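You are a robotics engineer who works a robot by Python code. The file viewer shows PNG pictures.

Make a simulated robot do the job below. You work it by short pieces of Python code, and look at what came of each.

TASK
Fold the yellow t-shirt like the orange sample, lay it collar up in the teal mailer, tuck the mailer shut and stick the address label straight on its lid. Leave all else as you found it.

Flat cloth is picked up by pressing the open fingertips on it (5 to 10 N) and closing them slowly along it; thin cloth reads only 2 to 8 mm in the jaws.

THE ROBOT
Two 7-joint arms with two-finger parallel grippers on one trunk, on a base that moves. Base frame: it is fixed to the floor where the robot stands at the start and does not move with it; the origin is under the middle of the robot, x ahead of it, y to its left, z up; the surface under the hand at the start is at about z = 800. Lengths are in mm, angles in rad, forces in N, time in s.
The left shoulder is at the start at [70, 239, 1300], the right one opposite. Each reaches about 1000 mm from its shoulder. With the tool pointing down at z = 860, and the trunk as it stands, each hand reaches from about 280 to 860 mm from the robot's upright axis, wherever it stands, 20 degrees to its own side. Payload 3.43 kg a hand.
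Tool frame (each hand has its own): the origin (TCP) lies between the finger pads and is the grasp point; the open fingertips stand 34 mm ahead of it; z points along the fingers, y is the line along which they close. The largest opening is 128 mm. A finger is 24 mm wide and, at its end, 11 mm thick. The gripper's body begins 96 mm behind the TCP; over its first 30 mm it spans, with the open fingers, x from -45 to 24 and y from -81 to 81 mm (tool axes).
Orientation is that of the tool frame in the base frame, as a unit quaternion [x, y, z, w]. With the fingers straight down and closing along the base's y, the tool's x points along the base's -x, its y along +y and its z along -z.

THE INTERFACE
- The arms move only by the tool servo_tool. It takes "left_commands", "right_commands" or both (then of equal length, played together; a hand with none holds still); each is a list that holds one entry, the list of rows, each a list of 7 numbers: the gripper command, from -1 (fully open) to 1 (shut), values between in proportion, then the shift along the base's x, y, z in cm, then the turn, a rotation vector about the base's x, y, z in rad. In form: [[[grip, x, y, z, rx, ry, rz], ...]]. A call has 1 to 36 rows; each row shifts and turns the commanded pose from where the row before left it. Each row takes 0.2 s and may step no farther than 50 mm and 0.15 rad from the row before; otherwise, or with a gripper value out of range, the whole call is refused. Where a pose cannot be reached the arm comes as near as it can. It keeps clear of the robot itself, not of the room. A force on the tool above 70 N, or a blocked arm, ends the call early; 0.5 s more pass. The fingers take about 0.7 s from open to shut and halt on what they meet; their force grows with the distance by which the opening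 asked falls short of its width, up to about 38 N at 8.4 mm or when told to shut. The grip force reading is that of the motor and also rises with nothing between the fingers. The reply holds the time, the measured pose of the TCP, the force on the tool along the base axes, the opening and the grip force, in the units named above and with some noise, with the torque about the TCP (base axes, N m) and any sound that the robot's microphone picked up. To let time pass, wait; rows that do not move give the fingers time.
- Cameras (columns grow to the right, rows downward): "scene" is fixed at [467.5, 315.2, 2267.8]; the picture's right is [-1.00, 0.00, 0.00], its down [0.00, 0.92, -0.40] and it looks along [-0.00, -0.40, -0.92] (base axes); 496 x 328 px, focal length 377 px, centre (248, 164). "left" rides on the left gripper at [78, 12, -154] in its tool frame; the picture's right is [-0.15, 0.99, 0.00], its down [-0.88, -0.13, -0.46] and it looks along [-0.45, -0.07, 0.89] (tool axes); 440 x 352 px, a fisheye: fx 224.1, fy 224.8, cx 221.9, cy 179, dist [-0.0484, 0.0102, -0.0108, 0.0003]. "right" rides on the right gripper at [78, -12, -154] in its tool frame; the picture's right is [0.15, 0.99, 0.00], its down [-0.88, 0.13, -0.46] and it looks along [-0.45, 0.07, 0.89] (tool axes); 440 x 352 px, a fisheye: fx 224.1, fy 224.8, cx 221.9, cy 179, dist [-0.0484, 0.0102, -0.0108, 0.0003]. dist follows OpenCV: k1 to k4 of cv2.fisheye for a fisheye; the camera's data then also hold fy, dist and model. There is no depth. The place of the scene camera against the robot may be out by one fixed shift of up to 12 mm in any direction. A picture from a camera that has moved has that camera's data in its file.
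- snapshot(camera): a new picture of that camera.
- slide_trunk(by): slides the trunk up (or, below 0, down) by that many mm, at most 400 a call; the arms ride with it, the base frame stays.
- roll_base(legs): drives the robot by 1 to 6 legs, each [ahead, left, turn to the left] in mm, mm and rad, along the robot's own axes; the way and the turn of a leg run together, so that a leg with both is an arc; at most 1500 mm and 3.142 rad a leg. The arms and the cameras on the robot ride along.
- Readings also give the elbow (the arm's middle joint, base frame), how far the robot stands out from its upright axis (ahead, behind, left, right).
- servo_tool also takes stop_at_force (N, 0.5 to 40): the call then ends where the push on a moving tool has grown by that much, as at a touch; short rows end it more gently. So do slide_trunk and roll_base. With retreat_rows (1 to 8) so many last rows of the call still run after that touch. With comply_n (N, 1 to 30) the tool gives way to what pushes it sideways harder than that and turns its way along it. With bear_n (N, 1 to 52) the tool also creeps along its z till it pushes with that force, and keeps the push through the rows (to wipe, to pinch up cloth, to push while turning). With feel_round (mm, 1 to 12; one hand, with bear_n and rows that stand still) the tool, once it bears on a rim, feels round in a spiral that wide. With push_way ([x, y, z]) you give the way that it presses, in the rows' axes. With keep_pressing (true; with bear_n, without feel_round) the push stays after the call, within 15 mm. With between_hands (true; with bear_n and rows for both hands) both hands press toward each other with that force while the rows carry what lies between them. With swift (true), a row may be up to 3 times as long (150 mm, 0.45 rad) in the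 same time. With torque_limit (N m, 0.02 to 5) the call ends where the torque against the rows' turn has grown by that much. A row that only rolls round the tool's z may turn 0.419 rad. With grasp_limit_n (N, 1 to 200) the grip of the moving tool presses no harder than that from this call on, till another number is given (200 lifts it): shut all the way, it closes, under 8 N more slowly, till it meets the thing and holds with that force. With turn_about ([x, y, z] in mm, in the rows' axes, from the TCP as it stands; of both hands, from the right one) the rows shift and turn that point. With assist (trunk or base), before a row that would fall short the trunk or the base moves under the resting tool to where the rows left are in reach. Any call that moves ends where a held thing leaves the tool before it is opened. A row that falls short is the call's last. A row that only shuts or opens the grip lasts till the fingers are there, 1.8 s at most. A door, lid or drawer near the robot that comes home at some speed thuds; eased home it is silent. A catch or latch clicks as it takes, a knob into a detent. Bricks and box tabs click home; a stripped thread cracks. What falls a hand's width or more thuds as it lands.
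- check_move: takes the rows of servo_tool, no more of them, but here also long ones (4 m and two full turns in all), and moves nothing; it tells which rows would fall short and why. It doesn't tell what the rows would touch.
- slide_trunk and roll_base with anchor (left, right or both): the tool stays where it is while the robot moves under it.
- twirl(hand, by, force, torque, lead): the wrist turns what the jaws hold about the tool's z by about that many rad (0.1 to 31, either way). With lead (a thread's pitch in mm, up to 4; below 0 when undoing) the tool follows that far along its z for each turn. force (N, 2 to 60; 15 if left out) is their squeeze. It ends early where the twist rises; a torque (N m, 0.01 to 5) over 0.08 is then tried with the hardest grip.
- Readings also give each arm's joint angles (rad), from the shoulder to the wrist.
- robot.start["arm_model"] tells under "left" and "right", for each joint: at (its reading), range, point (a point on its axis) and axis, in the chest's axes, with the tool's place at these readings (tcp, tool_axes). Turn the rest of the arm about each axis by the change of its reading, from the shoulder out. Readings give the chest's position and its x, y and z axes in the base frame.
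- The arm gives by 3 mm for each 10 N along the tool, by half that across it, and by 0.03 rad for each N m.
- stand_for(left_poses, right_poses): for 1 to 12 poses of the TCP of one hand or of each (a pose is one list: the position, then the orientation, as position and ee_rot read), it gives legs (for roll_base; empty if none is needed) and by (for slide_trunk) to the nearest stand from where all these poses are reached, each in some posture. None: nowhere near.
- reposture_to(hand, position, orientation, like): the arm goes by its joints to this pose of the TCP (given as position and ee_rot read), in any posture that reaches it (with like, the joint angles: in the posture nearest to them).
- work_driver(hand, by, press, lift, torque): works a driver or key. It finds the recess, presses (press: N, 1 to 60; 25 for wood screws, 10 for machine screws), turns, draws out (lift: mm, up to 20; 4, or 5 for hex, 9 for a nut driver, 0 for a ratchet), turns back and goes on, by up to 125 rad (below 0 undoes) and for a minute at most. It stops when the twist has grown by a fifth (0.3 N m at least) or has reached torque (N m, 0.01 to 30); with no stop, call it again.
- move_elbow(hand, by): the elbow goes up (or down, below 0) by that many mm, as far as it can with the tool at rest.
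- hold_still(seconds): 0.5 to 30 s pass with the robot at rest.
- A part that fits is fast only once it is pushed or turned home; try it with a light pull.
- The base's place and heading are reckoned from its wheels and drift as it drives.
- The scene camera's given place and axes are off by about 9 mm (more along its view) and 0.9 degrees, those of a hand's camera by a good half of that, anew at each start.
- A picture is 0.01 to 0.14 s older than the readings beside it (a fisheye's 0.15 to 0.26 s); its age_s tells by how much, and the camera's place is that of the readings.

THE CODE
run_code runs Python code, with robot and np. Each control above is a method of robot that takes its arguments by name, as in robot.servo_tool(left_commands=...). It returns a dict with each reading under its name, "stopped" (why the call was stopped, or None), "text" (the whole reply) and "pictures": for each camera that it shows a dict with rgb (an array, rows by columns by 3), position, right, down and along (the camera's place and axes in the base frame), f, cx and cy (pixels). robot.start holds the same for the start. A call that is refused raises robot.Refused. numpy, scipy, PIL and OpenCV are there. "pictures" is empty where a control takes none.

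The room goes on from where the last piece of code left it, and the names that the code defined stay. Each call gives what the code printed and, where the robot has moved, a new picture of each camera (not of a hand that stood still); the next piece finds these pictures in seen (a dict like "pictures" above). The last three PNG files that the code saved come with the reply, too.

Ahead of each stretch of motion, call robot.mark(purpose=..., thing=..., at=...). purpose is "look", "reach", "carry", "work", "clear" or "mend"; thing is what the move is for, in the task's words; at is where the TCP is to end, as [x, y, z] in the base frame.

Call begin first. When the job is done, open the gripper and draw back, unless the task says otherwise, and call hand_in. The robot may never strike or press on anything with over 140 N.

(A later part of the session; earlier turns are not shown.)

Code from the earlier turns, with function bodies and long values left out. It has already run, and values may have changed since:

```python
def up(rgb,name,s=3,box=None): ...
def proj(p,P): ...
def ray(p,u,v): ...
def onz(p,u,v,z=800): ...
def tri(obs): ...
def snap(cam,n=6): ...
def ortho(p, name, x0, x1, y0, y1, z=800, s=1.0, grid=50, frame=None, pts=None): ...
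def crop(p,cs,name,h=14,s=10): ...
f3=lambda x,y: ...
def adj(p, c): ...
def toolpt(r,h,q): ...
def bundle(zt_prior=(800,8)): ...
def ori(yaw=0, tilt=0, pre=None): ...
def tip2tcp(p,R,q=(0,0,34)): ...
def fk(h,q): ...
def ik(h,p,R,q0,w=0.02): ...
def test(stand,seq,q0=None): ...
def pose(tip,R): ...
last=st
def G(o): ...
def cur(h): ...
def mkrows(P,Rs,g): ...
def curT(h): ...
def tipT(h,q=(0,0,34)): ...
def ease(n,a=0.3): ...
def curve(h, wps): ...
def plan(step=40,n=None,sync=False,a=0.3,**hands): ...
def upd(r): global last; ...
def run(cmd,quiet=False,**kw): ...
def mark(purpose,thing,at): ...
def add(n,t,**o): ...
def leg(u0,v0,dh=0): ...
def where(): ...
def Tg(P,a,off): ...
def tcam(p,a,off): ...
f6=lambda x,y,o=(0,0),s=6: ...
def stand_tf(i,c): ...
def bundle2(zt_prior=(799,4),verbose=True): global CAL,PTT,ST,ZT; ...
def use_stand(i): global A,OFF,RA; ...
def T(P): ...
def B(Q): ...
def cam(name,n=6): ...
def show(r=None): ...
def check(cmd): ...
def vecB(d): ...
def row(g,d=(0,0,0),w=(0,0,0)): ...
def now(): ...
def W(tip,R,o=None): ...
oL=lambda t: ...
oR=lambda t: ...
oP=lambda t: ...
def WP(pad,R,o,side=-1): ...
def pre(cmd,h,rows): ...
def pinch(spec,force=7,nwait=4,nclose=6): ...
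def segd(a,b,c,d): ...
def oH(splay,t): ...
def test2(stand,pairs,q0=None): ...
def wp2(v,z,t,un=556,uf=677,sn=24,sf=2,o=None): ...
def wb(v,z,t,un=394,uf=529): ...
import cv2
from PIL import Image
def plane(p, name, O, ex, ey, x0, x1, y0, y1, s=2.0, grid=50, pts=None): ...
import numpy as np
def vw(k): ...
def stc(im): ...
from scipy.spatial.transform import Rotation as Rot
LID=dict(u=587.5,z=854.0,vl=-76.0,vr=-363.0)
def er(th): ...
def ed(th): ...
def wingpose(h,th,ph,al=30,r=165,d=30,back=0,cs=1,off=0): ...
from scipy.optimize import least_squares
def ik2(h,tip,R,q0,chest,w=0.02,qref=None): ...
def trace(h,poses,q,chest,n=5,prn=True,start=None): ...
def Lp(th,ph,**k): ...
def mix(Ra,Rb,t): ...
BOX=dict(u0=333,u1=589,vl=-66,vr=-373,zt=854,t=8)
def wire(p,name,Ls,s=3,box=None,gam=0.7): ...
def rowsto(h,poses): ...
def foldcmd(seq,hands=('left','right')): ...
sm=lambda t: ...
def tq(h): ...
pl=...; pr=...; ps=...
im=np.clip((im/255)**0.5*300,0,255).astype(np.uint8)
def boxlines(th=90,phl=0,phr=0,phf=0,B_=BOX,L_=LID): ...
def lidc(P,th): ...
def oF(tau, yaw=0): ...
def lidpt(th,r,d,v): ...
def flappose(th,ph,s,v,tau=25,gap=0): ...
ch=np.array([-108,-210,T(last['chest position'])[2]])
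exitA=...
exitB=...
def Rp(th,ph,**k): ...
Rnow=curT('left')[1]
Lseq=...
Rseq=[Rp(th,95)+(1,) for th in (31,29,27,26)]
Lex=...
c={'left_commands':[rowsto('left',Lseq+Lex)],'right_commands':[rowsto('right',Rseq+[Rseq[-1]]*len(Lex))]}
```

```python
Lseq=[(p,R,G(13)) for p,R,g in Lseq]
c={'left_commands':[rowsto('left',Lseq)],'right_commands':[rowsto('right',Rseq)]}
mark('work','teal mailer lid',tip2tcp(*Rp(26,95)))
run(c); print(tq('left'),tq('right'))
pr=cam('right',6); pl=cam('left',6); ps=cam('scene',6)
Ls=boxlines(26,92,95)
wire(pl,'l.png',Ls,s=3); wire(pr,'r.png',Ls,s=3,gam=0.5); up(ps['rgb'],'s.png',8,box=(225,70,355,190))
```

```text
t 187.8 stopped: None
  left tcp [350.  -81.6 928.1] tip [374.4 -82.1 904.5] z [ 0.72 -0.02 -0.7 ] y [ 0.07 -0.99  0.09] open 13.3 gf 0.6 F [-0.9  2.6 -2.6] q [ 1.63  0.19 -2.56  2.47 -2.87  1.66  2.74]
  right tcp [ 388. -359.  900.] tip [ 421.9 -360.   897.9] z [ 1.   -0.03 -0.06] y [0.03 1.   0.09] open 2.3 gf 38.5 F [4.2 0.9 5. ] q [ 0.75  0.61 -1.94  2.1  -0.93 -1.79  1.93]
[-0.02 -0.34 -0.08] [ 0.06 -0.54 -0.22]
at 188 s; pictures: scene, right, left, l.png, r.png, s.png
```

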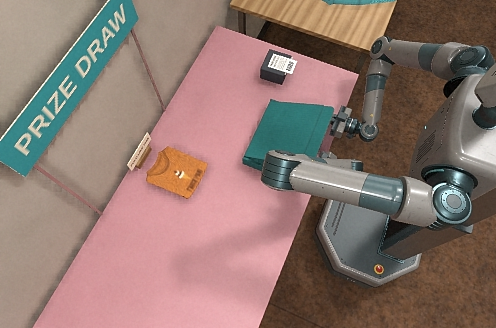

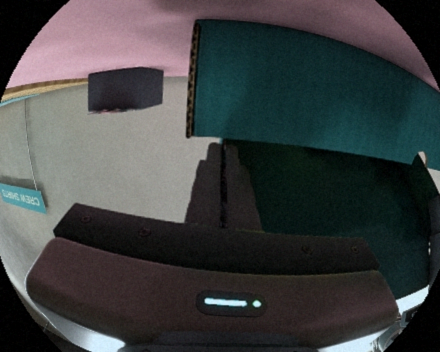

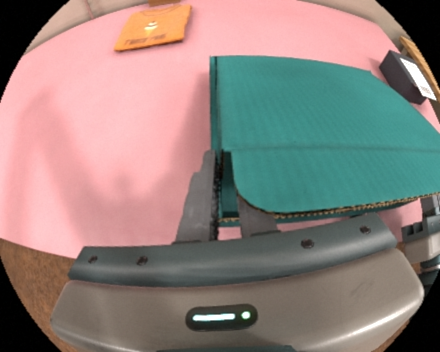

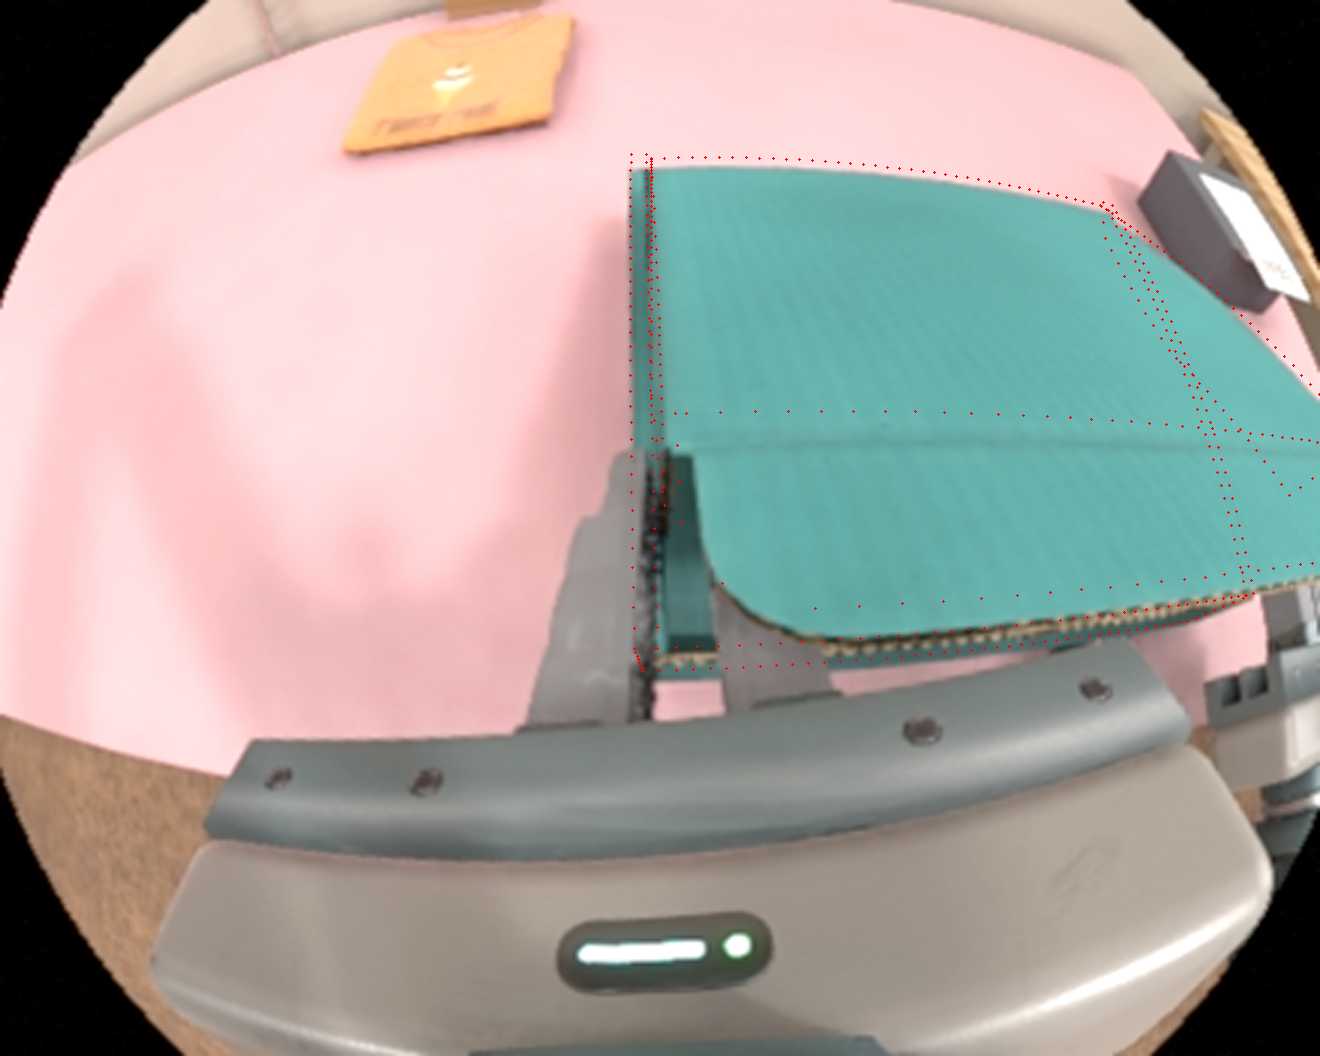

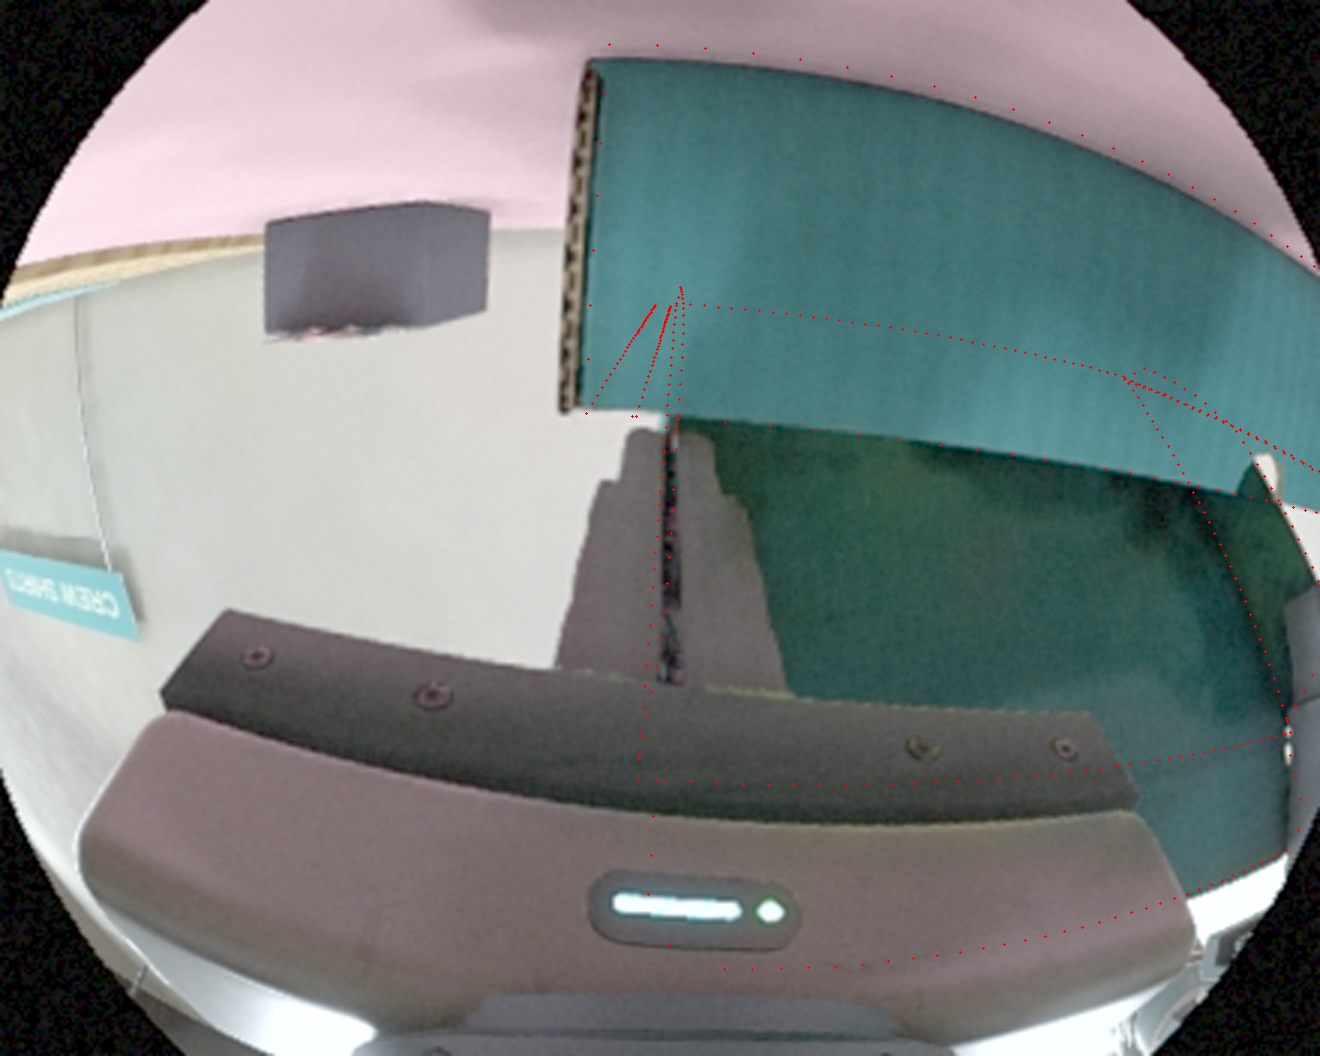

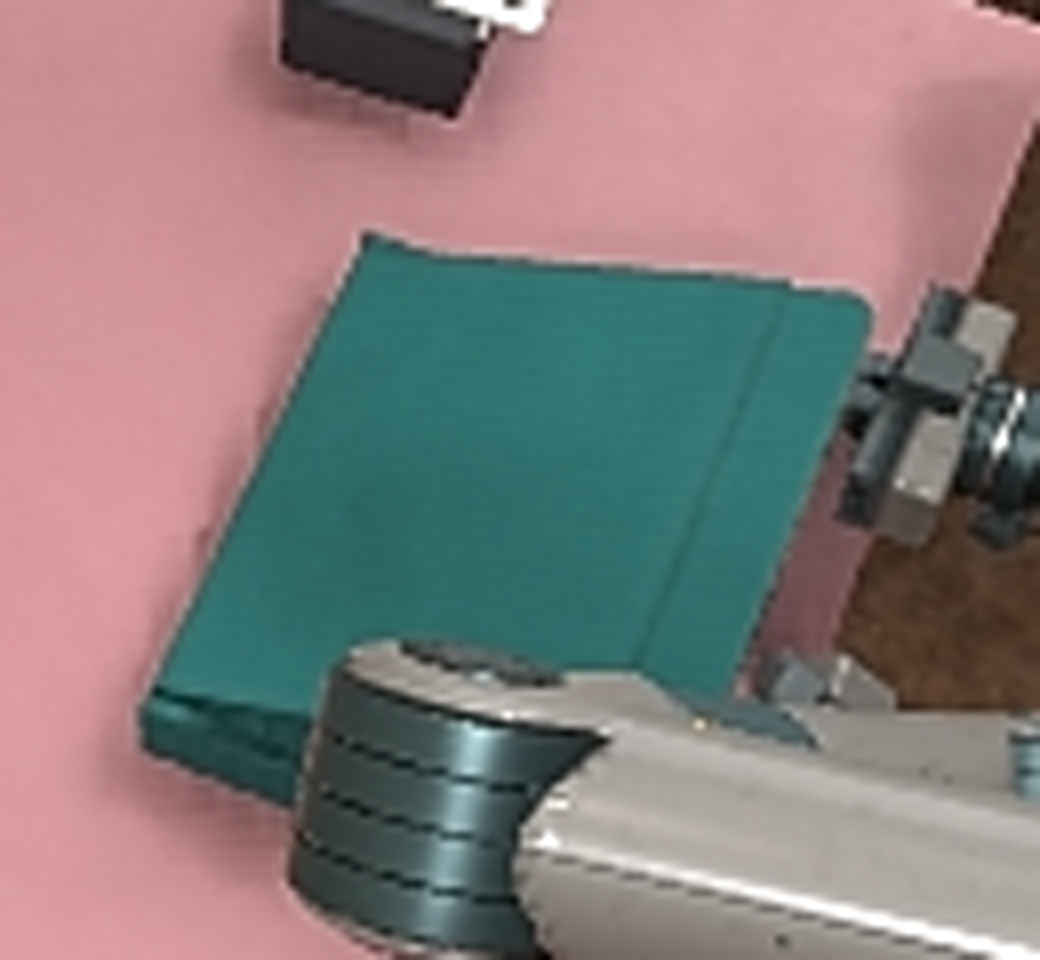

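```python
Rnow=curT('left')[1]
Lex=[(lidpt(26,205,50,-78),Rnow,G(24)),(lidpt(26,206,50.5,-76),Rnow,G(24)),(lidpt(26,207,51,-76),Rnow,G(24)),
     (lidpt(26,222,54,-76),mix(Rnow,oF(38,3),0.45),G(24)),(lidpt(26,240,58,-75),oF(38,4),G(24)),(lidpt(26,242,58,-58),oF(37,9),G(16)),(lidpt(26,242,50,-40),oF(34,12),G(14)),
     (lidpt(26,245,25,-38),oF(28,12),G(14)),(lidpt(26,252,-5,-42),oF(23,9),G(14)),(lidpt(26,262,-28,-60),oF(22,4),G(24))]
tp,Rf=flappose(26,0,33,-265,gap=16)
p0=Lex[-1][0]
for t in (0.15,0.35,0.56,0.76,0.91,1.0):
    p=p0+(tp-p0)*t+np.array([0,0,10*np.sin(np.pi*t)]); Lex.append((p,mix(oF(22,4),Rf,t),G(24+26*t)))
c={'left_commands':[rowsto('left',Lex)]}
a_=np.array(c['left_commands'][0]); print(len(a_),np.linalg.norm(a_[:,4:],axis=1).max(),np.linalg.norm(a_[:,1:4],axis=1).max())
if check(c):
    mark('reach','teal mailer front flap',tip2tcp(tp,Rf))
    run(c); print(tq('left'),tq('right'))
    pr=cam('right',6); pl=cam('left',6); ps=cam('scene',6)
    Ls=boxlines(26,90,95)
    wire(pl,'l.png',Ls,s=3); wire(pr,'r.png',Ls,s=3,gam=0.5); wire(ps,'s.png',Ls,s=8,box=(225,70,355,190))
```

```text
16 0.10471975511965985 4.307229221565115
16 rows: left hand would fall short: row 2, 5 (row 2: joint 3, 5 at its end (1 is at the shoulder); short by 4.0 mm and 0.017 rad; another posture of the arm reaches the last pose; with assist the robot looks for a place from which the rows are in reach)
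at 188 s; pictures: scene
```

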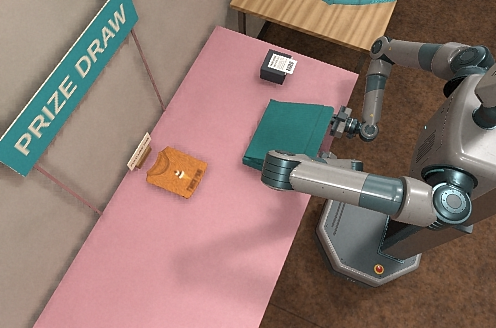

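```python
def mk(k):
    L=[(lidpt(26,205,51,-78.5),mix(Rnow,oF(43,2),0.5),G(24)),(lidpt(26,206,52,-76.5),oF(43,2),G(24)),(lidpt(26,208,53,-76.5),oF(42,2.5),G(24)),
     (lidpt(26,222,56,-76),oF(39-k,4+k),G(24)),(lidpt(26,239,59,-75),oF(36-k,6+k),G(24)),(lidpt(26,241,59,-58),oF(35-k,11+k),G(16)),(lidpt(26,241,50,-39),oF(32-k,14+k),G(14)),
     (lidpt(26,245,25,-37),oF(27,13),G(14)),(lidpt(26,252,-5,-42),oF(23,9),G(14)),(lidpt(26,262,-28,-60),oF(22,4),G(24))]
    p0=L[-1][0]
    for t in (0.15,0.35,0.56,0.76,0.91,1.0):
        p=p0+(tp-p0)*t+np.array([0,0,10*np.sin(np.pi*t)]); L.append((p,mix(oF(22,4),Rf,t),G(24+26*t)))
    return {'left_commands':[rowsto('left',L)]}
for k in (0,1,2):
    c=mk(k)
    if check(c):
        mark('reach','teal mailer front flap',tip2tcp(tp,Rf))
        run(c); print(k,tq('left'),tq('right'))
        pr=cam('right',6); pl=cam('left',6); ps=cam('scene',6)
        Ls=boxlines(26,90,95)
        wire(pl,'l.png',Ls,s=3); wire(pr,'r.png',Ls,s=3,gam=0.5); wire(ps,'s.png',Ls,s=8,box=(225,70,355,190))
        break
```

```text
16 rows: every row is in reach
t 191.6 stopped: None
  left tcp [ 327.5 -265.  1035.6] tip [ 341.7 -265.1 1004.7] z [ 0.42 -0.   -0.91] y [ 0. -1.  0.] open 50.2 gf 0.0 F [-1.1 -0.1 -1. ] q [ 1.78  0.02 -1.92  2.24 -1.97  1.44  2.28]
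  right tcp [ 387.6 -358.6  899.1] tip [ 421.5 -359.7  897.1] z [ 1.   -0.03 -0.06] y [0.04 1.   0.08] open 2.3 gf 38.5 F [4.  3.7 3.2] q [ 0.74  0.6  -1.94  2.1  -0.93 -1.8   1.92]
0 [ 0.   -0.2  -0.03] [-0.19 -0.62 -0.44]
at 192 s; pictures: scene, left, l.png, r.png, s.png
```

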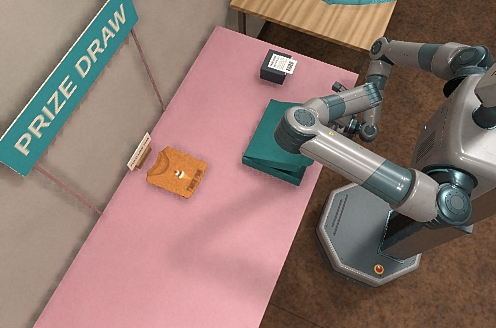

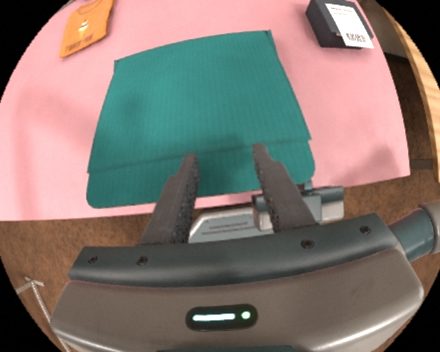

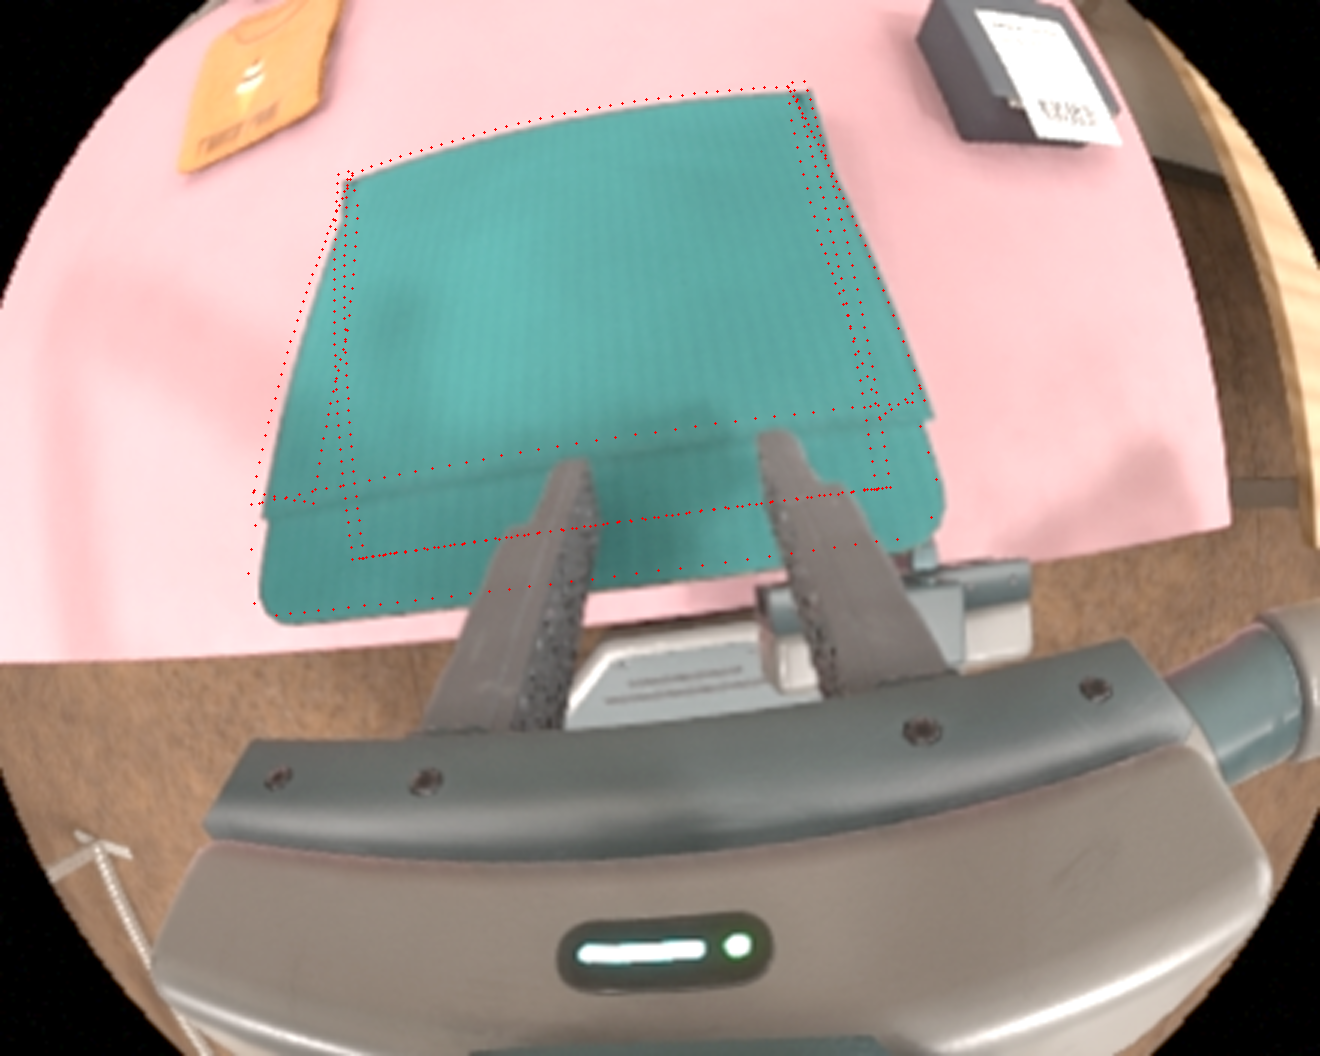

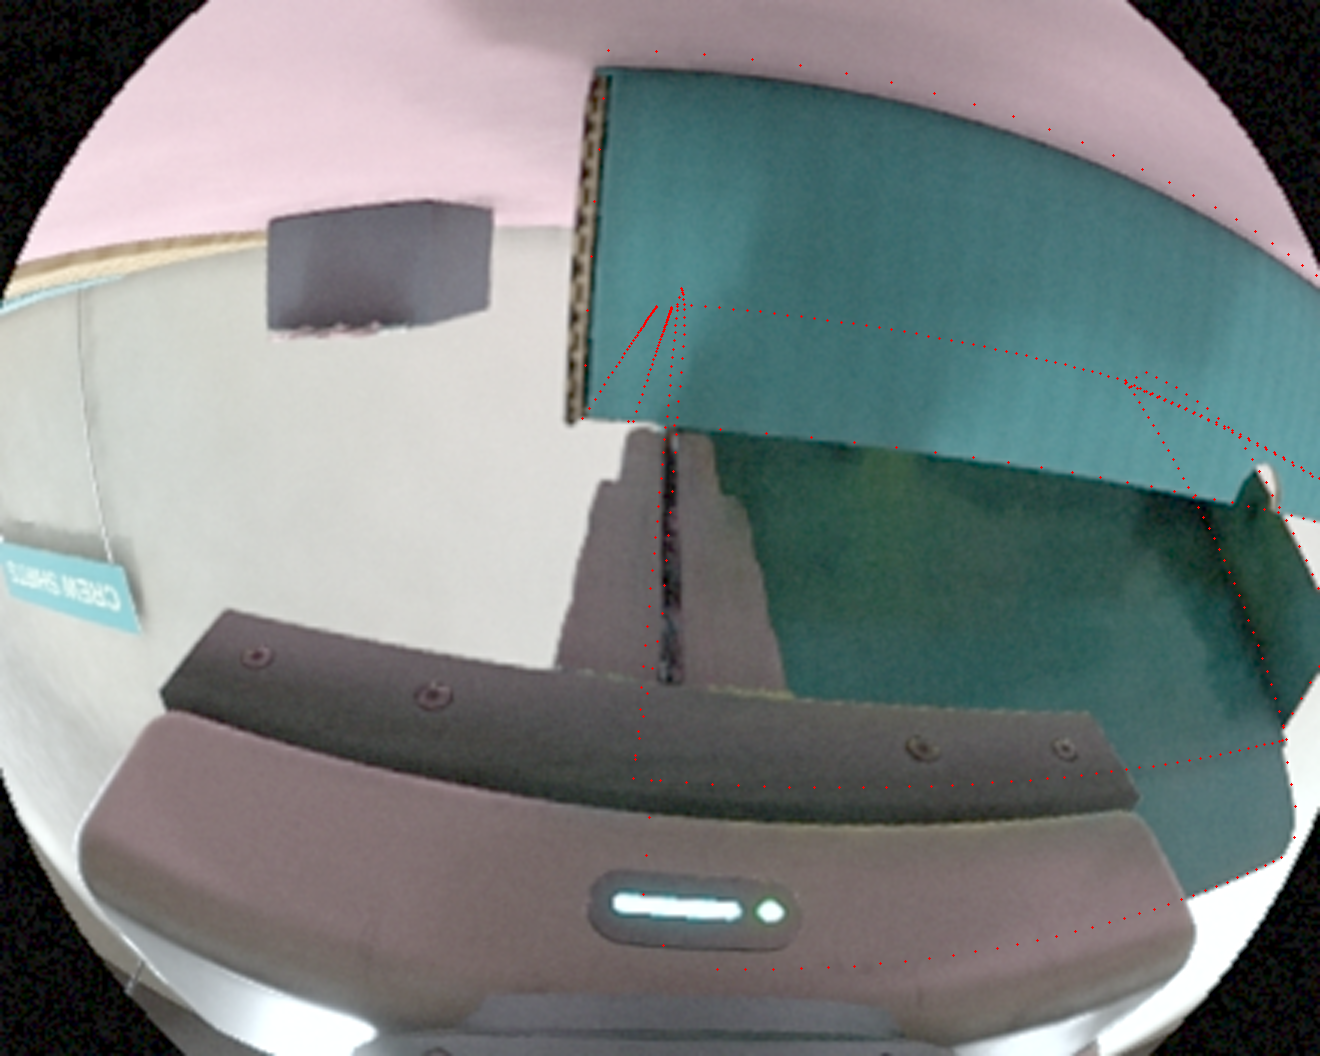

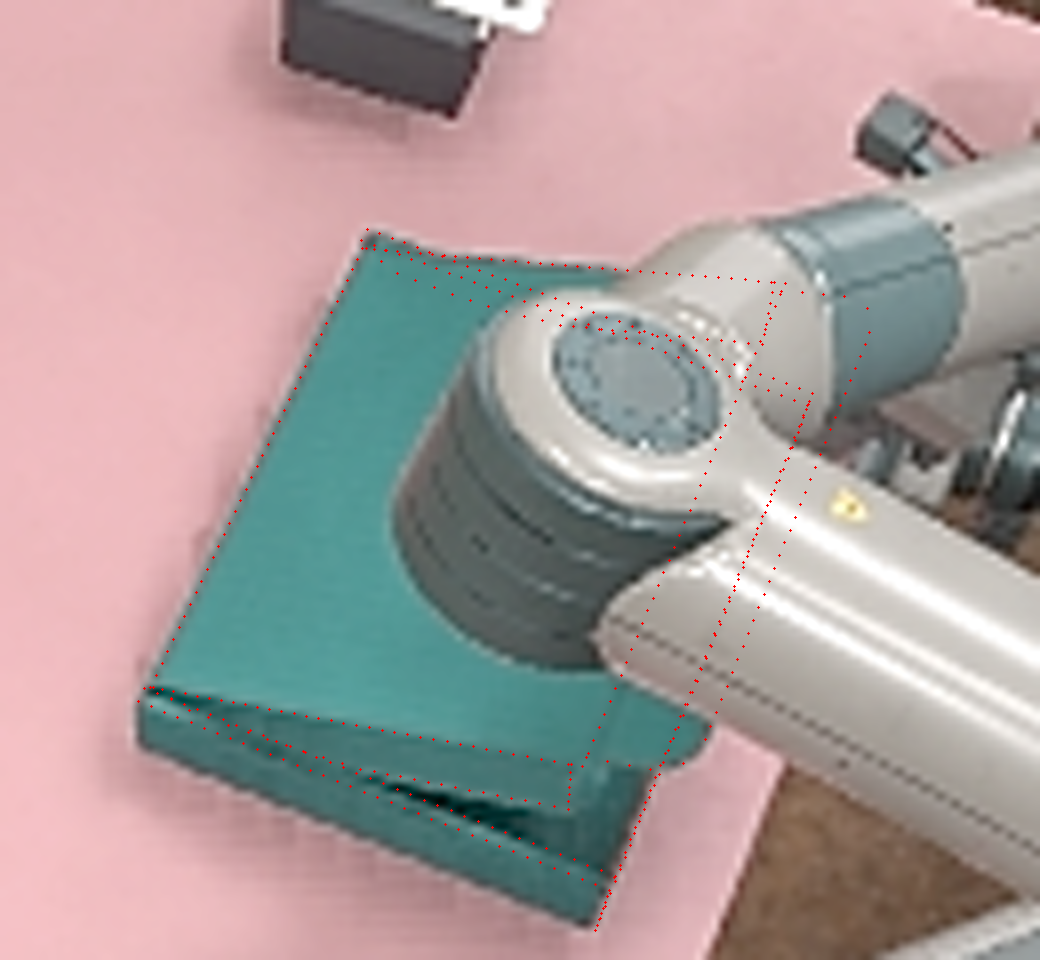

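```python
print(tri([(pl,)+tuple(f3(263,518)),(pr,)+tuple(f3(1284,738))]))
def onlid(p,X,Y,th,dz=0):
    d=ray(p,*f3(X,Y)); o=p['position']; n=ed(th); H=np.array([LID['u'],0,LID['z']])-dz*n
    t=((H-o)@n)/(d@n); P=o+t*d
    return np.round(P,1),lidc(P,th)
for nm,(X,Y) in dict(creaseL=(263,518),creaseR=(933,417),creaseM=(680,448),tipM=(680,578),tipL=(330,623),hingeL=(352,181),hingeR=(800,93)).items():
    print(nm,onlid(pl,X,Y,26,1.2))
# where the camera sees its own fingertips
for q in ((12,25.1,34),(12,-25.1,34)):
    print(q,(proj(pl,tipT('left',q))+0.5)*3-0.5)
```

```text
(array([355.577, -83.781, 964.597]), [array([ 0.5, -2. ]), array([1. , 1.4])])
creaseL (array([352.4, -88.1, 971.8]), array([254.9,  -1.2, -88.1]))
creaseR (array([ 352.9, -361.8,  971.6]), array([ 254.4,   -1.2, -361.8]))
creaseM (array([ 352.3, -267.6,  971.9]), array([ 255. ,   -1.2, -267.6]))
tipM (array([ 309.2, -262.7,  992.9]), array([ 303. ,   -1.2, -262.7]))
tipL (array([ 307.4, -131.7,  993.8]), array([ 305. ,   -1.2, -131.7]))
hingeL (array([569.6, -81.6, 865.9]), array([ 13.3,  -1.2, -81.6]))
hingeR (array([ 570.1, -365.8,  865.6]), array([  12.7,   -1.2, -365.8]))
(12, 25.1, 34) [750.181 426.213]
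(12, -25.1, 34) [583.298 449.393]
at 192 s; pictures: none, as the robot has not moved
```

```python
LIDR=dict(LID)                      # numbers as the right hand sees them
def Rp(th,ph,**k):
    keep=dict(LID); LID.update(LIDR)
    try: return wingpose('right',th,ph,**{**dict(al=22,r=160.6,d=34.7,cs=-1),**k})
    finally: LID.update(keep)
LID.update(u=578.0,z=858.0)
phs=[0,10,22,35,48,60,72,83,92,98,101]
ths=np.linspace(26,22.5,len(phs)); pw=np.linspace(94.5,91.5,len(phs))
Ls_=[flappose(26,0,33,-265,gap=6)+(G(50),)]+[flappose(th,ph,31+7*ph/100,-265)+(G(50),) for th,ph in zip(ths,phs)]
Rs_=[Rp(26,95)+(1,)]+[Rp(th,p)+(1,) for th,p in zip(ths,pw)]
c={'left_commands':[rowsto('left',Ls_)],'right_commands':[rowsto('right',Rs_)]}
print(np.round([x[0] for x in Ls_],0))
if check(c):
    mark('work','teal mailer front flap',tip2tcp(*Ls_[-1][:2]))
    run(c); print(tq('left'),tq('right'))
    pr=cam('right',6); pl=cam('left',6); ps=cam('scene',6)
    wire(pl,'l.png',boxlines(22.5,90,91.5,101),s=3); wire(pr,'r.png',boxlines(22.5,90,91.5,101,L_=LIDR),s=3,gam=0.5); wire(ps,'s.png',boxlines(22.5,90,91.5,101),s=8,box=(225,70,355,190))
```

```text
[[ 334. -265.  995.]
 [ 334. -265.  989.]
 [ 328. -265.  982.]
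 [ 324. -265.  972.]
 [ 321. -265.  960.]
 [ 322. -265.  948.]
 [ 323. -265.  941.]
 [ 325. -265.  935.]
 [ 327. -265.  929.]
 [ 329. -265.  923.]
 [ 332. -265.  920.]
 [ 333. -265.  917.]]
12 rows: every row is in reach
t 194.6 stopped: None
  left tcp [ 314.4 -265.4  954.1] tip [ 329.  -266.   923.4] z [ 0.43 -0.02 -0.9 ] y [-0.01 -1.    0.01] open 50.0 gf 0.1 F [-10.4   1.1  14.5] q [ 1.64 -0.04 -2.07  2.21 -2.18  1.43  2.37]
  right tcp [ 388.4 -361.4  883.5] tip [ 422.4 -362.1  882.9] z [ 1.   -0.02 -0.02] y [0.02 1.   0.02] open 2.3 gf 38.2 F [11.3  1.9 -7.1] q [ 0.68  0.61 -1.9   2.02 -1.01 -1.74  1.88]
[-0.15 -0.25 -0.1 ] [-0.16 -0.65 -0.82]
at 195 s; pictures: scene, right, left, l.png, r.png, s.png
```

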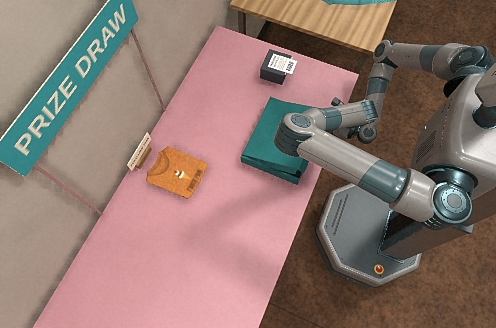

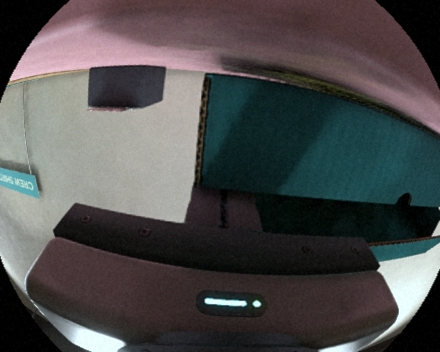

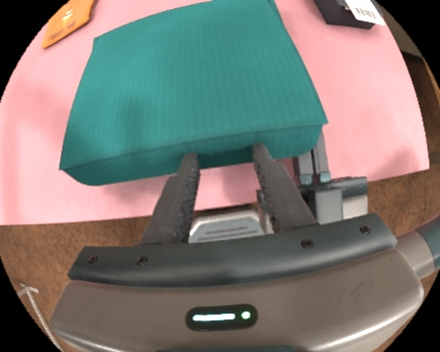

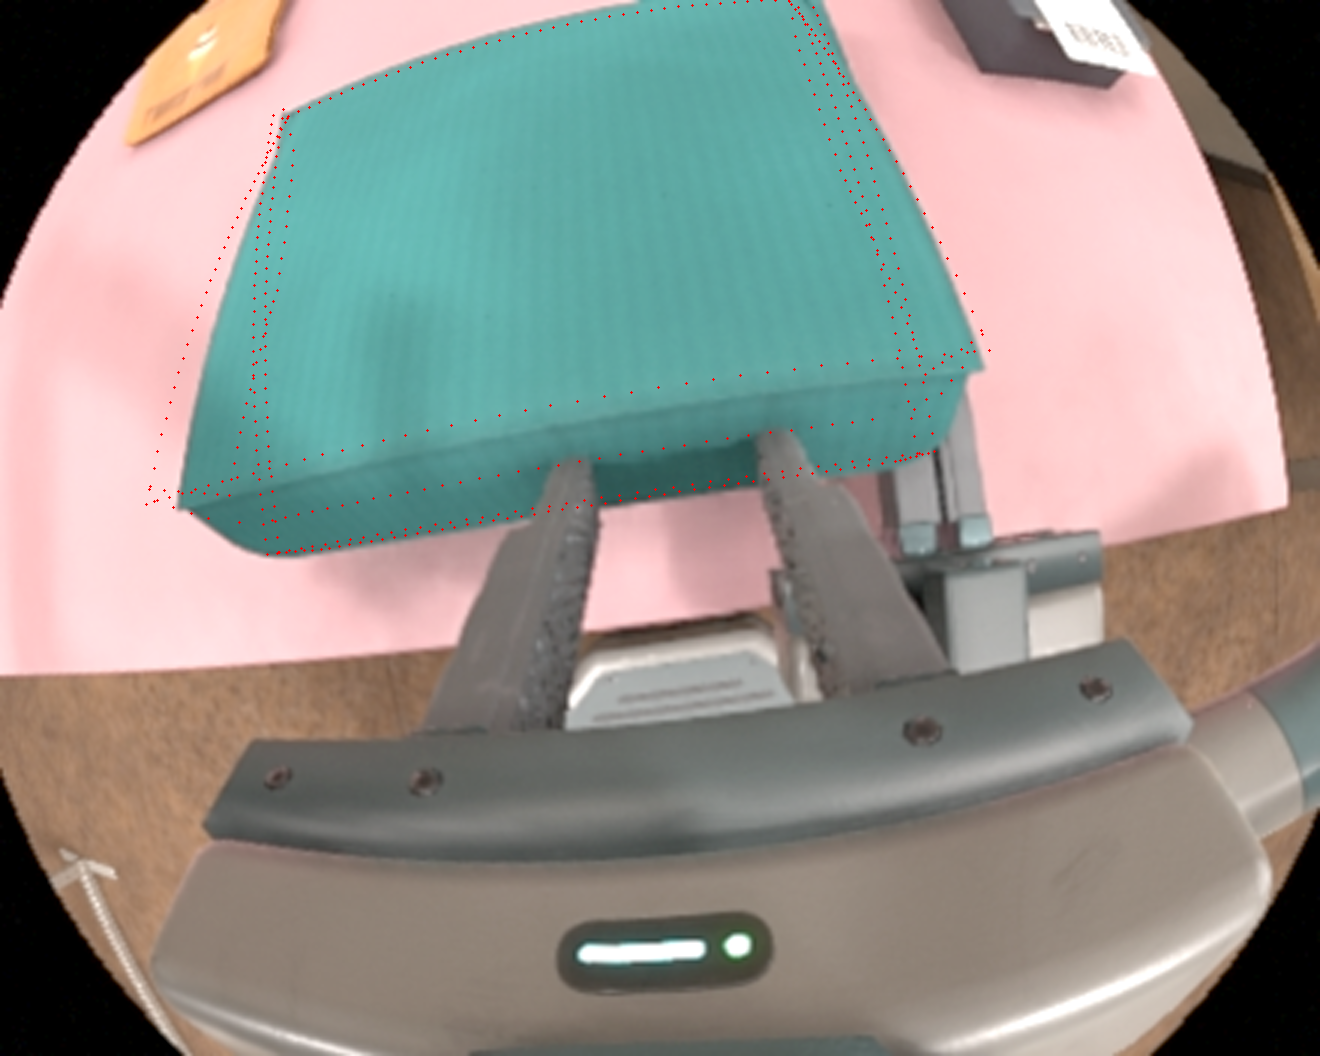

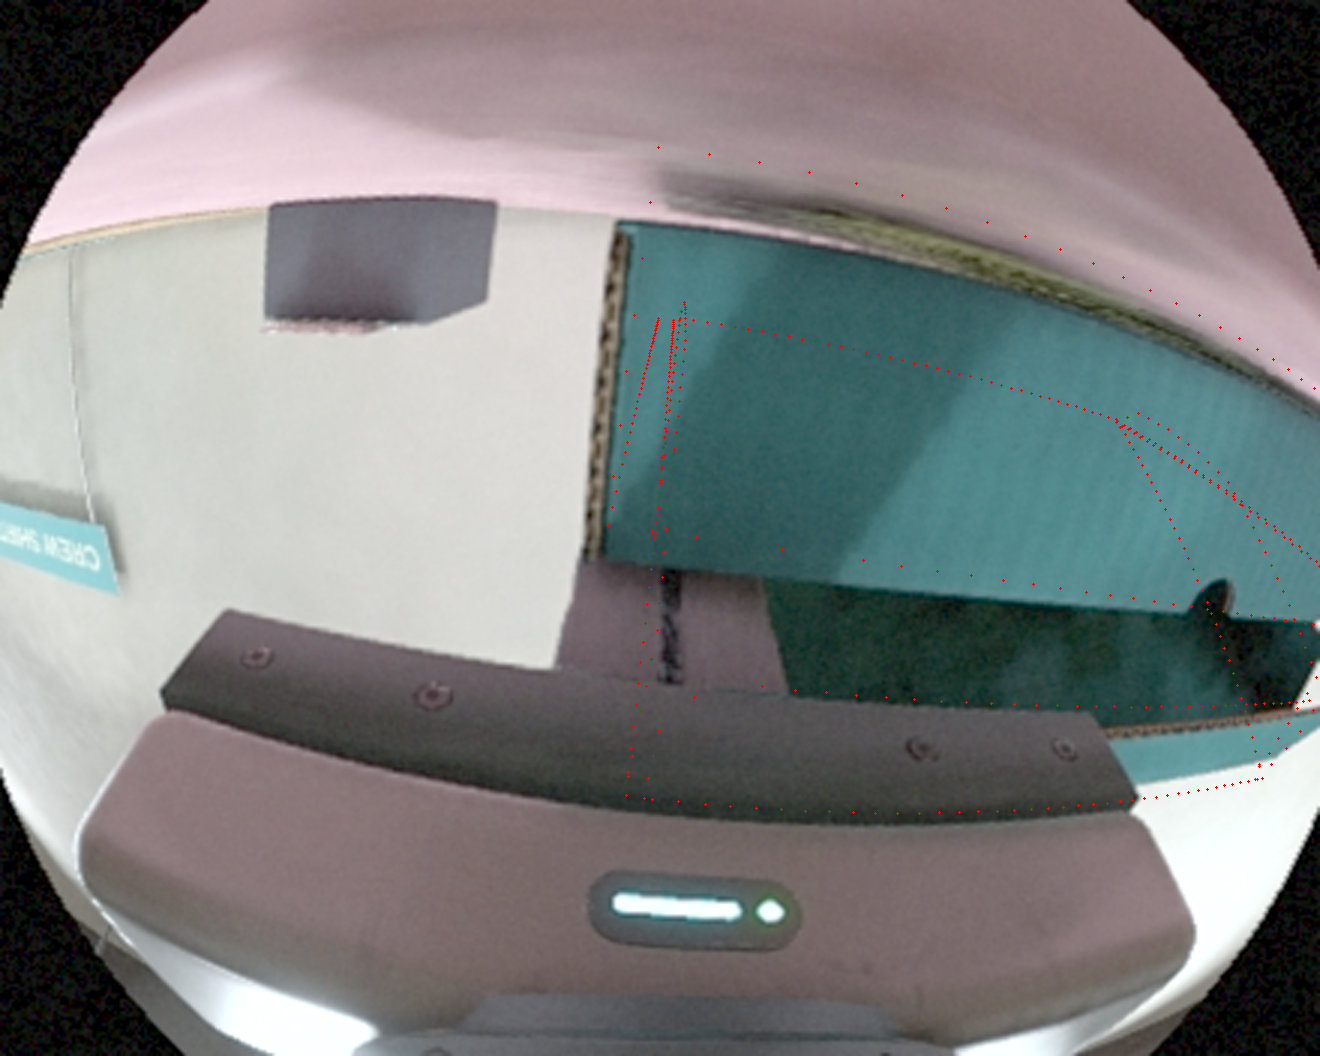

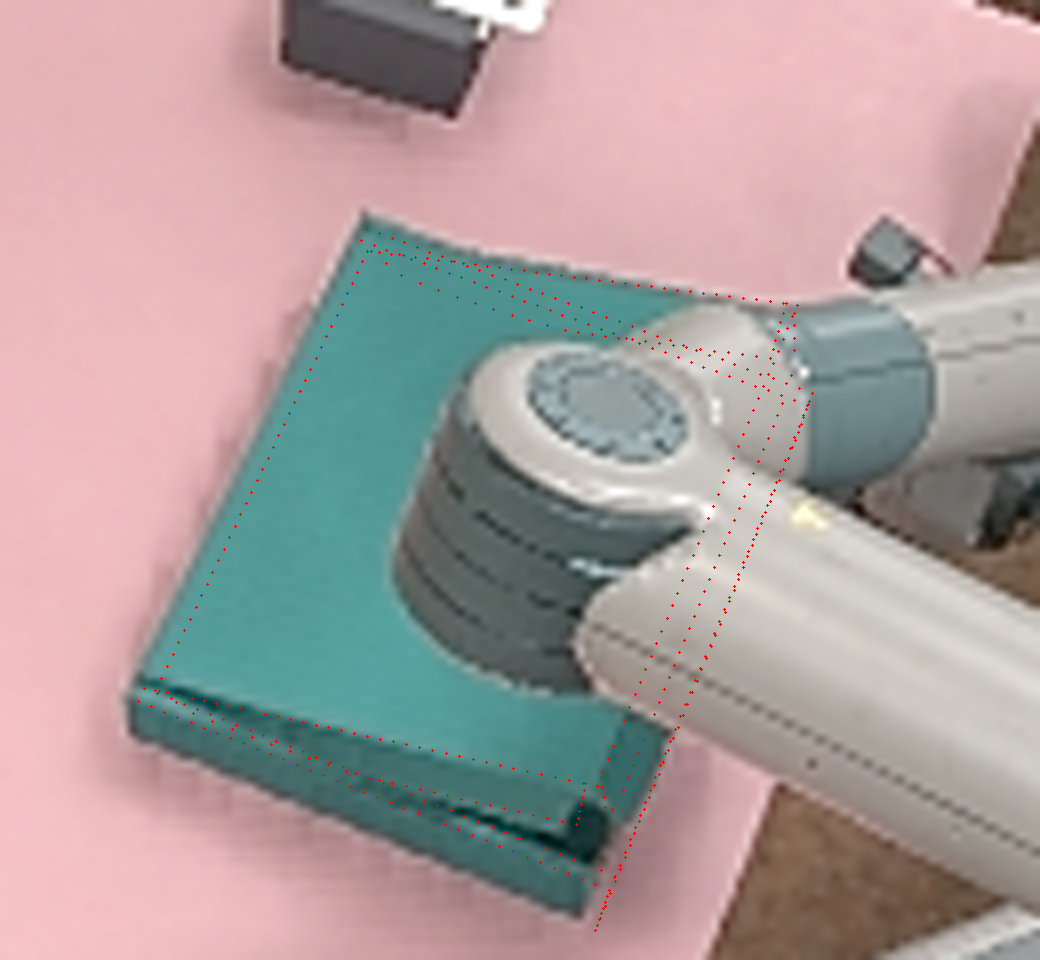

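```python
pr=cam('right',10)
im=np.asarray(pr['rgb']).astype(float); im=np.clip((im/255)**0.6*300,0,255).astype(np.uint8)
Image.fromarray(cv2.resize(im[40:150,190:440],None,fx=5,fy=5,interpolation=cv2.INTER_CUBIC)).save('r.png')
DIM=dict(L=254.,W=305.,H=58.,lid=246.,lw=283.5,fl=53.)
def boxpts(x):
    # x: centre u,v, floor z, roll(about u), pitch(about v), yaw, lid angle, flap angle
    R=Rot.from_euler('xyz',np.radians(x[3:6])); c=np.array(x[:3]); L,Wd,H=DIM['L']/2,DIM['W']/2,DIM['H']
    th,ph=x[6],np.radians(x[7]); Hn=np.array([L-2,0,H-1.5]); cr=Hn+DIM['lid']*er(th); f=np.cos(ph)*er(th)+np.sin(ph)*ed(th); w=DIM['lw']/2; V=np.array([0,1.,0])
    P=dict(FRt=(-L,-Wd,H),FRb=(-L,-Wd,0),FLt=(-L,Wd,H),FLb=(-L,Wd,0),BRt=(L,-Wd,H),BRb=(L,-Wd,0),BLt=(L,Wd,H),BLb=(L,Wd,0),
           CL=cr+w*V,CR=cr-w*V,HL=Hn+w*V,HR=Hn-w*V,TL=cr+DIM['fl']*f+(w-25)*V,TR=cr+DIM['fl']*f-(w-25)*V)
    return {k:c+R.apply(np.array(v,float)) for k,v in P.items()}
def fitbox(obs,x0,free=None,prn=True):
    x0=np.array(x0,float); free=list(range(8)) if free is None else free
    def res(y):
        x=x0.copy(); x[free]=y; P=boxpts(x); r=[]
        for p,k,uv in obs:
            uv=np.array(uv)
            if isinstance(k,str): r+=list(proj(p,P[k])-uv)
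            else:
                pts=proj(p,P[k[0]]+(P[k[1]]-P[k[0]])*np.linspace(-0.1,1.1,300)[:,None]); d=pts-uv; i=min(np.argmin((d**2).sum(1)),298)
                t=pts[i+1]-pts[i]; t/=np.linalg.norm(t); r.append(d[i,0]*t[1]-d[i,1]*t[0])
        return np.array(r)
    s=least_squares(res,x0[free],diff_step=1e-3,loss='soft_l1',f_scale=1.5); x=x0.copy(); x[free]=s.x
    if prn: print('x',np.round(x,1),'res',np.round(s.fun,1))
    return x
def boxwire(x):
    P=boxpts(x); return [[P[k] for k in ks] for ks in (('FRt','FLt','BLt','BRt','FRt','FRb','FLb','FLt'),('FLb','BLb','BLt'),('HL','CL','CR','HR','HL'),('TL','TR'))]
f8=lambda X,Y,o=(225,70): ((X+0.5)/8-0.5+o[0],(Y+0.5)/8-0.5+o[1])
obs=[(pl,'CL',f3(181,508)),(pl,'CR',f3(984,368)),(pl,'BLt',f3(284,115)),(pl,('TL','TR'),f3(330,551)),(pl,('TL','TR'),f3(850,477)),
     (pr,'FRb',f3(616,220)),(pr,'FRt',f3(584,560)),(pr,('FRt','FLt'),f3(1180,613)),(pr,('FRb','FLb'),f3(1200,362)),(pr,('TL','TR'),f3(1200,724)),(pr,('CL','CR'),f3(1200,773)),
     (ps,'BRt',f8(365,212)),(ps,'BLt',f8(130,690)),(ps,'FLb',f8(582,917)),(ps,'CL',f8(565,795))]
xb=fitbox(obs,[456,-220,803,0,0,0,20,85])
P=boxpts(xb); print({k:np.round(v) for k,v in P.items()})
wire(pl,'l.png',boxwire(xb),s=3)
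```

```text
x [ 459.1 -225.2  808.1   -1.8   -0.2   -0.3   17.4   77.6] res [-0.2 -0.7 -0.8 -0.8 -1.7 -2.8 -0.6  0.6 -0.6 -1.2  0.3  1.5 -1.8  1.1  0.  -1.5  0.3 -0.2  0.6  0.   1.1 -0.   3.8  0.5]
{'FRt': array([ 331., -375.,  870.]), 'FRb': array([ 331., -377.,  812.]), 'FLt': array([333., -70., 861.]), 'FLb': array([333., -72., 803.]), 'BRt': array([ 585., -376.,  871.]), 'BRb': array([ 585., -378.,  813.]), 'BLt': array([587., -72., 862.]), 'BLb': array([587., -73., 804.]), 'CL': array([350., -79., 933.]), 'CR': array([ 348., -362.,  942.]), 'HL': array([585., -82., 861.]), 'HR': array([ 583., -366.,  869.]), 'TL': array([ 323., -105.,  888.]), 'TR': array([ 322., -339.,  895.])}
at 195 s; pictures: r.png, l.png
```

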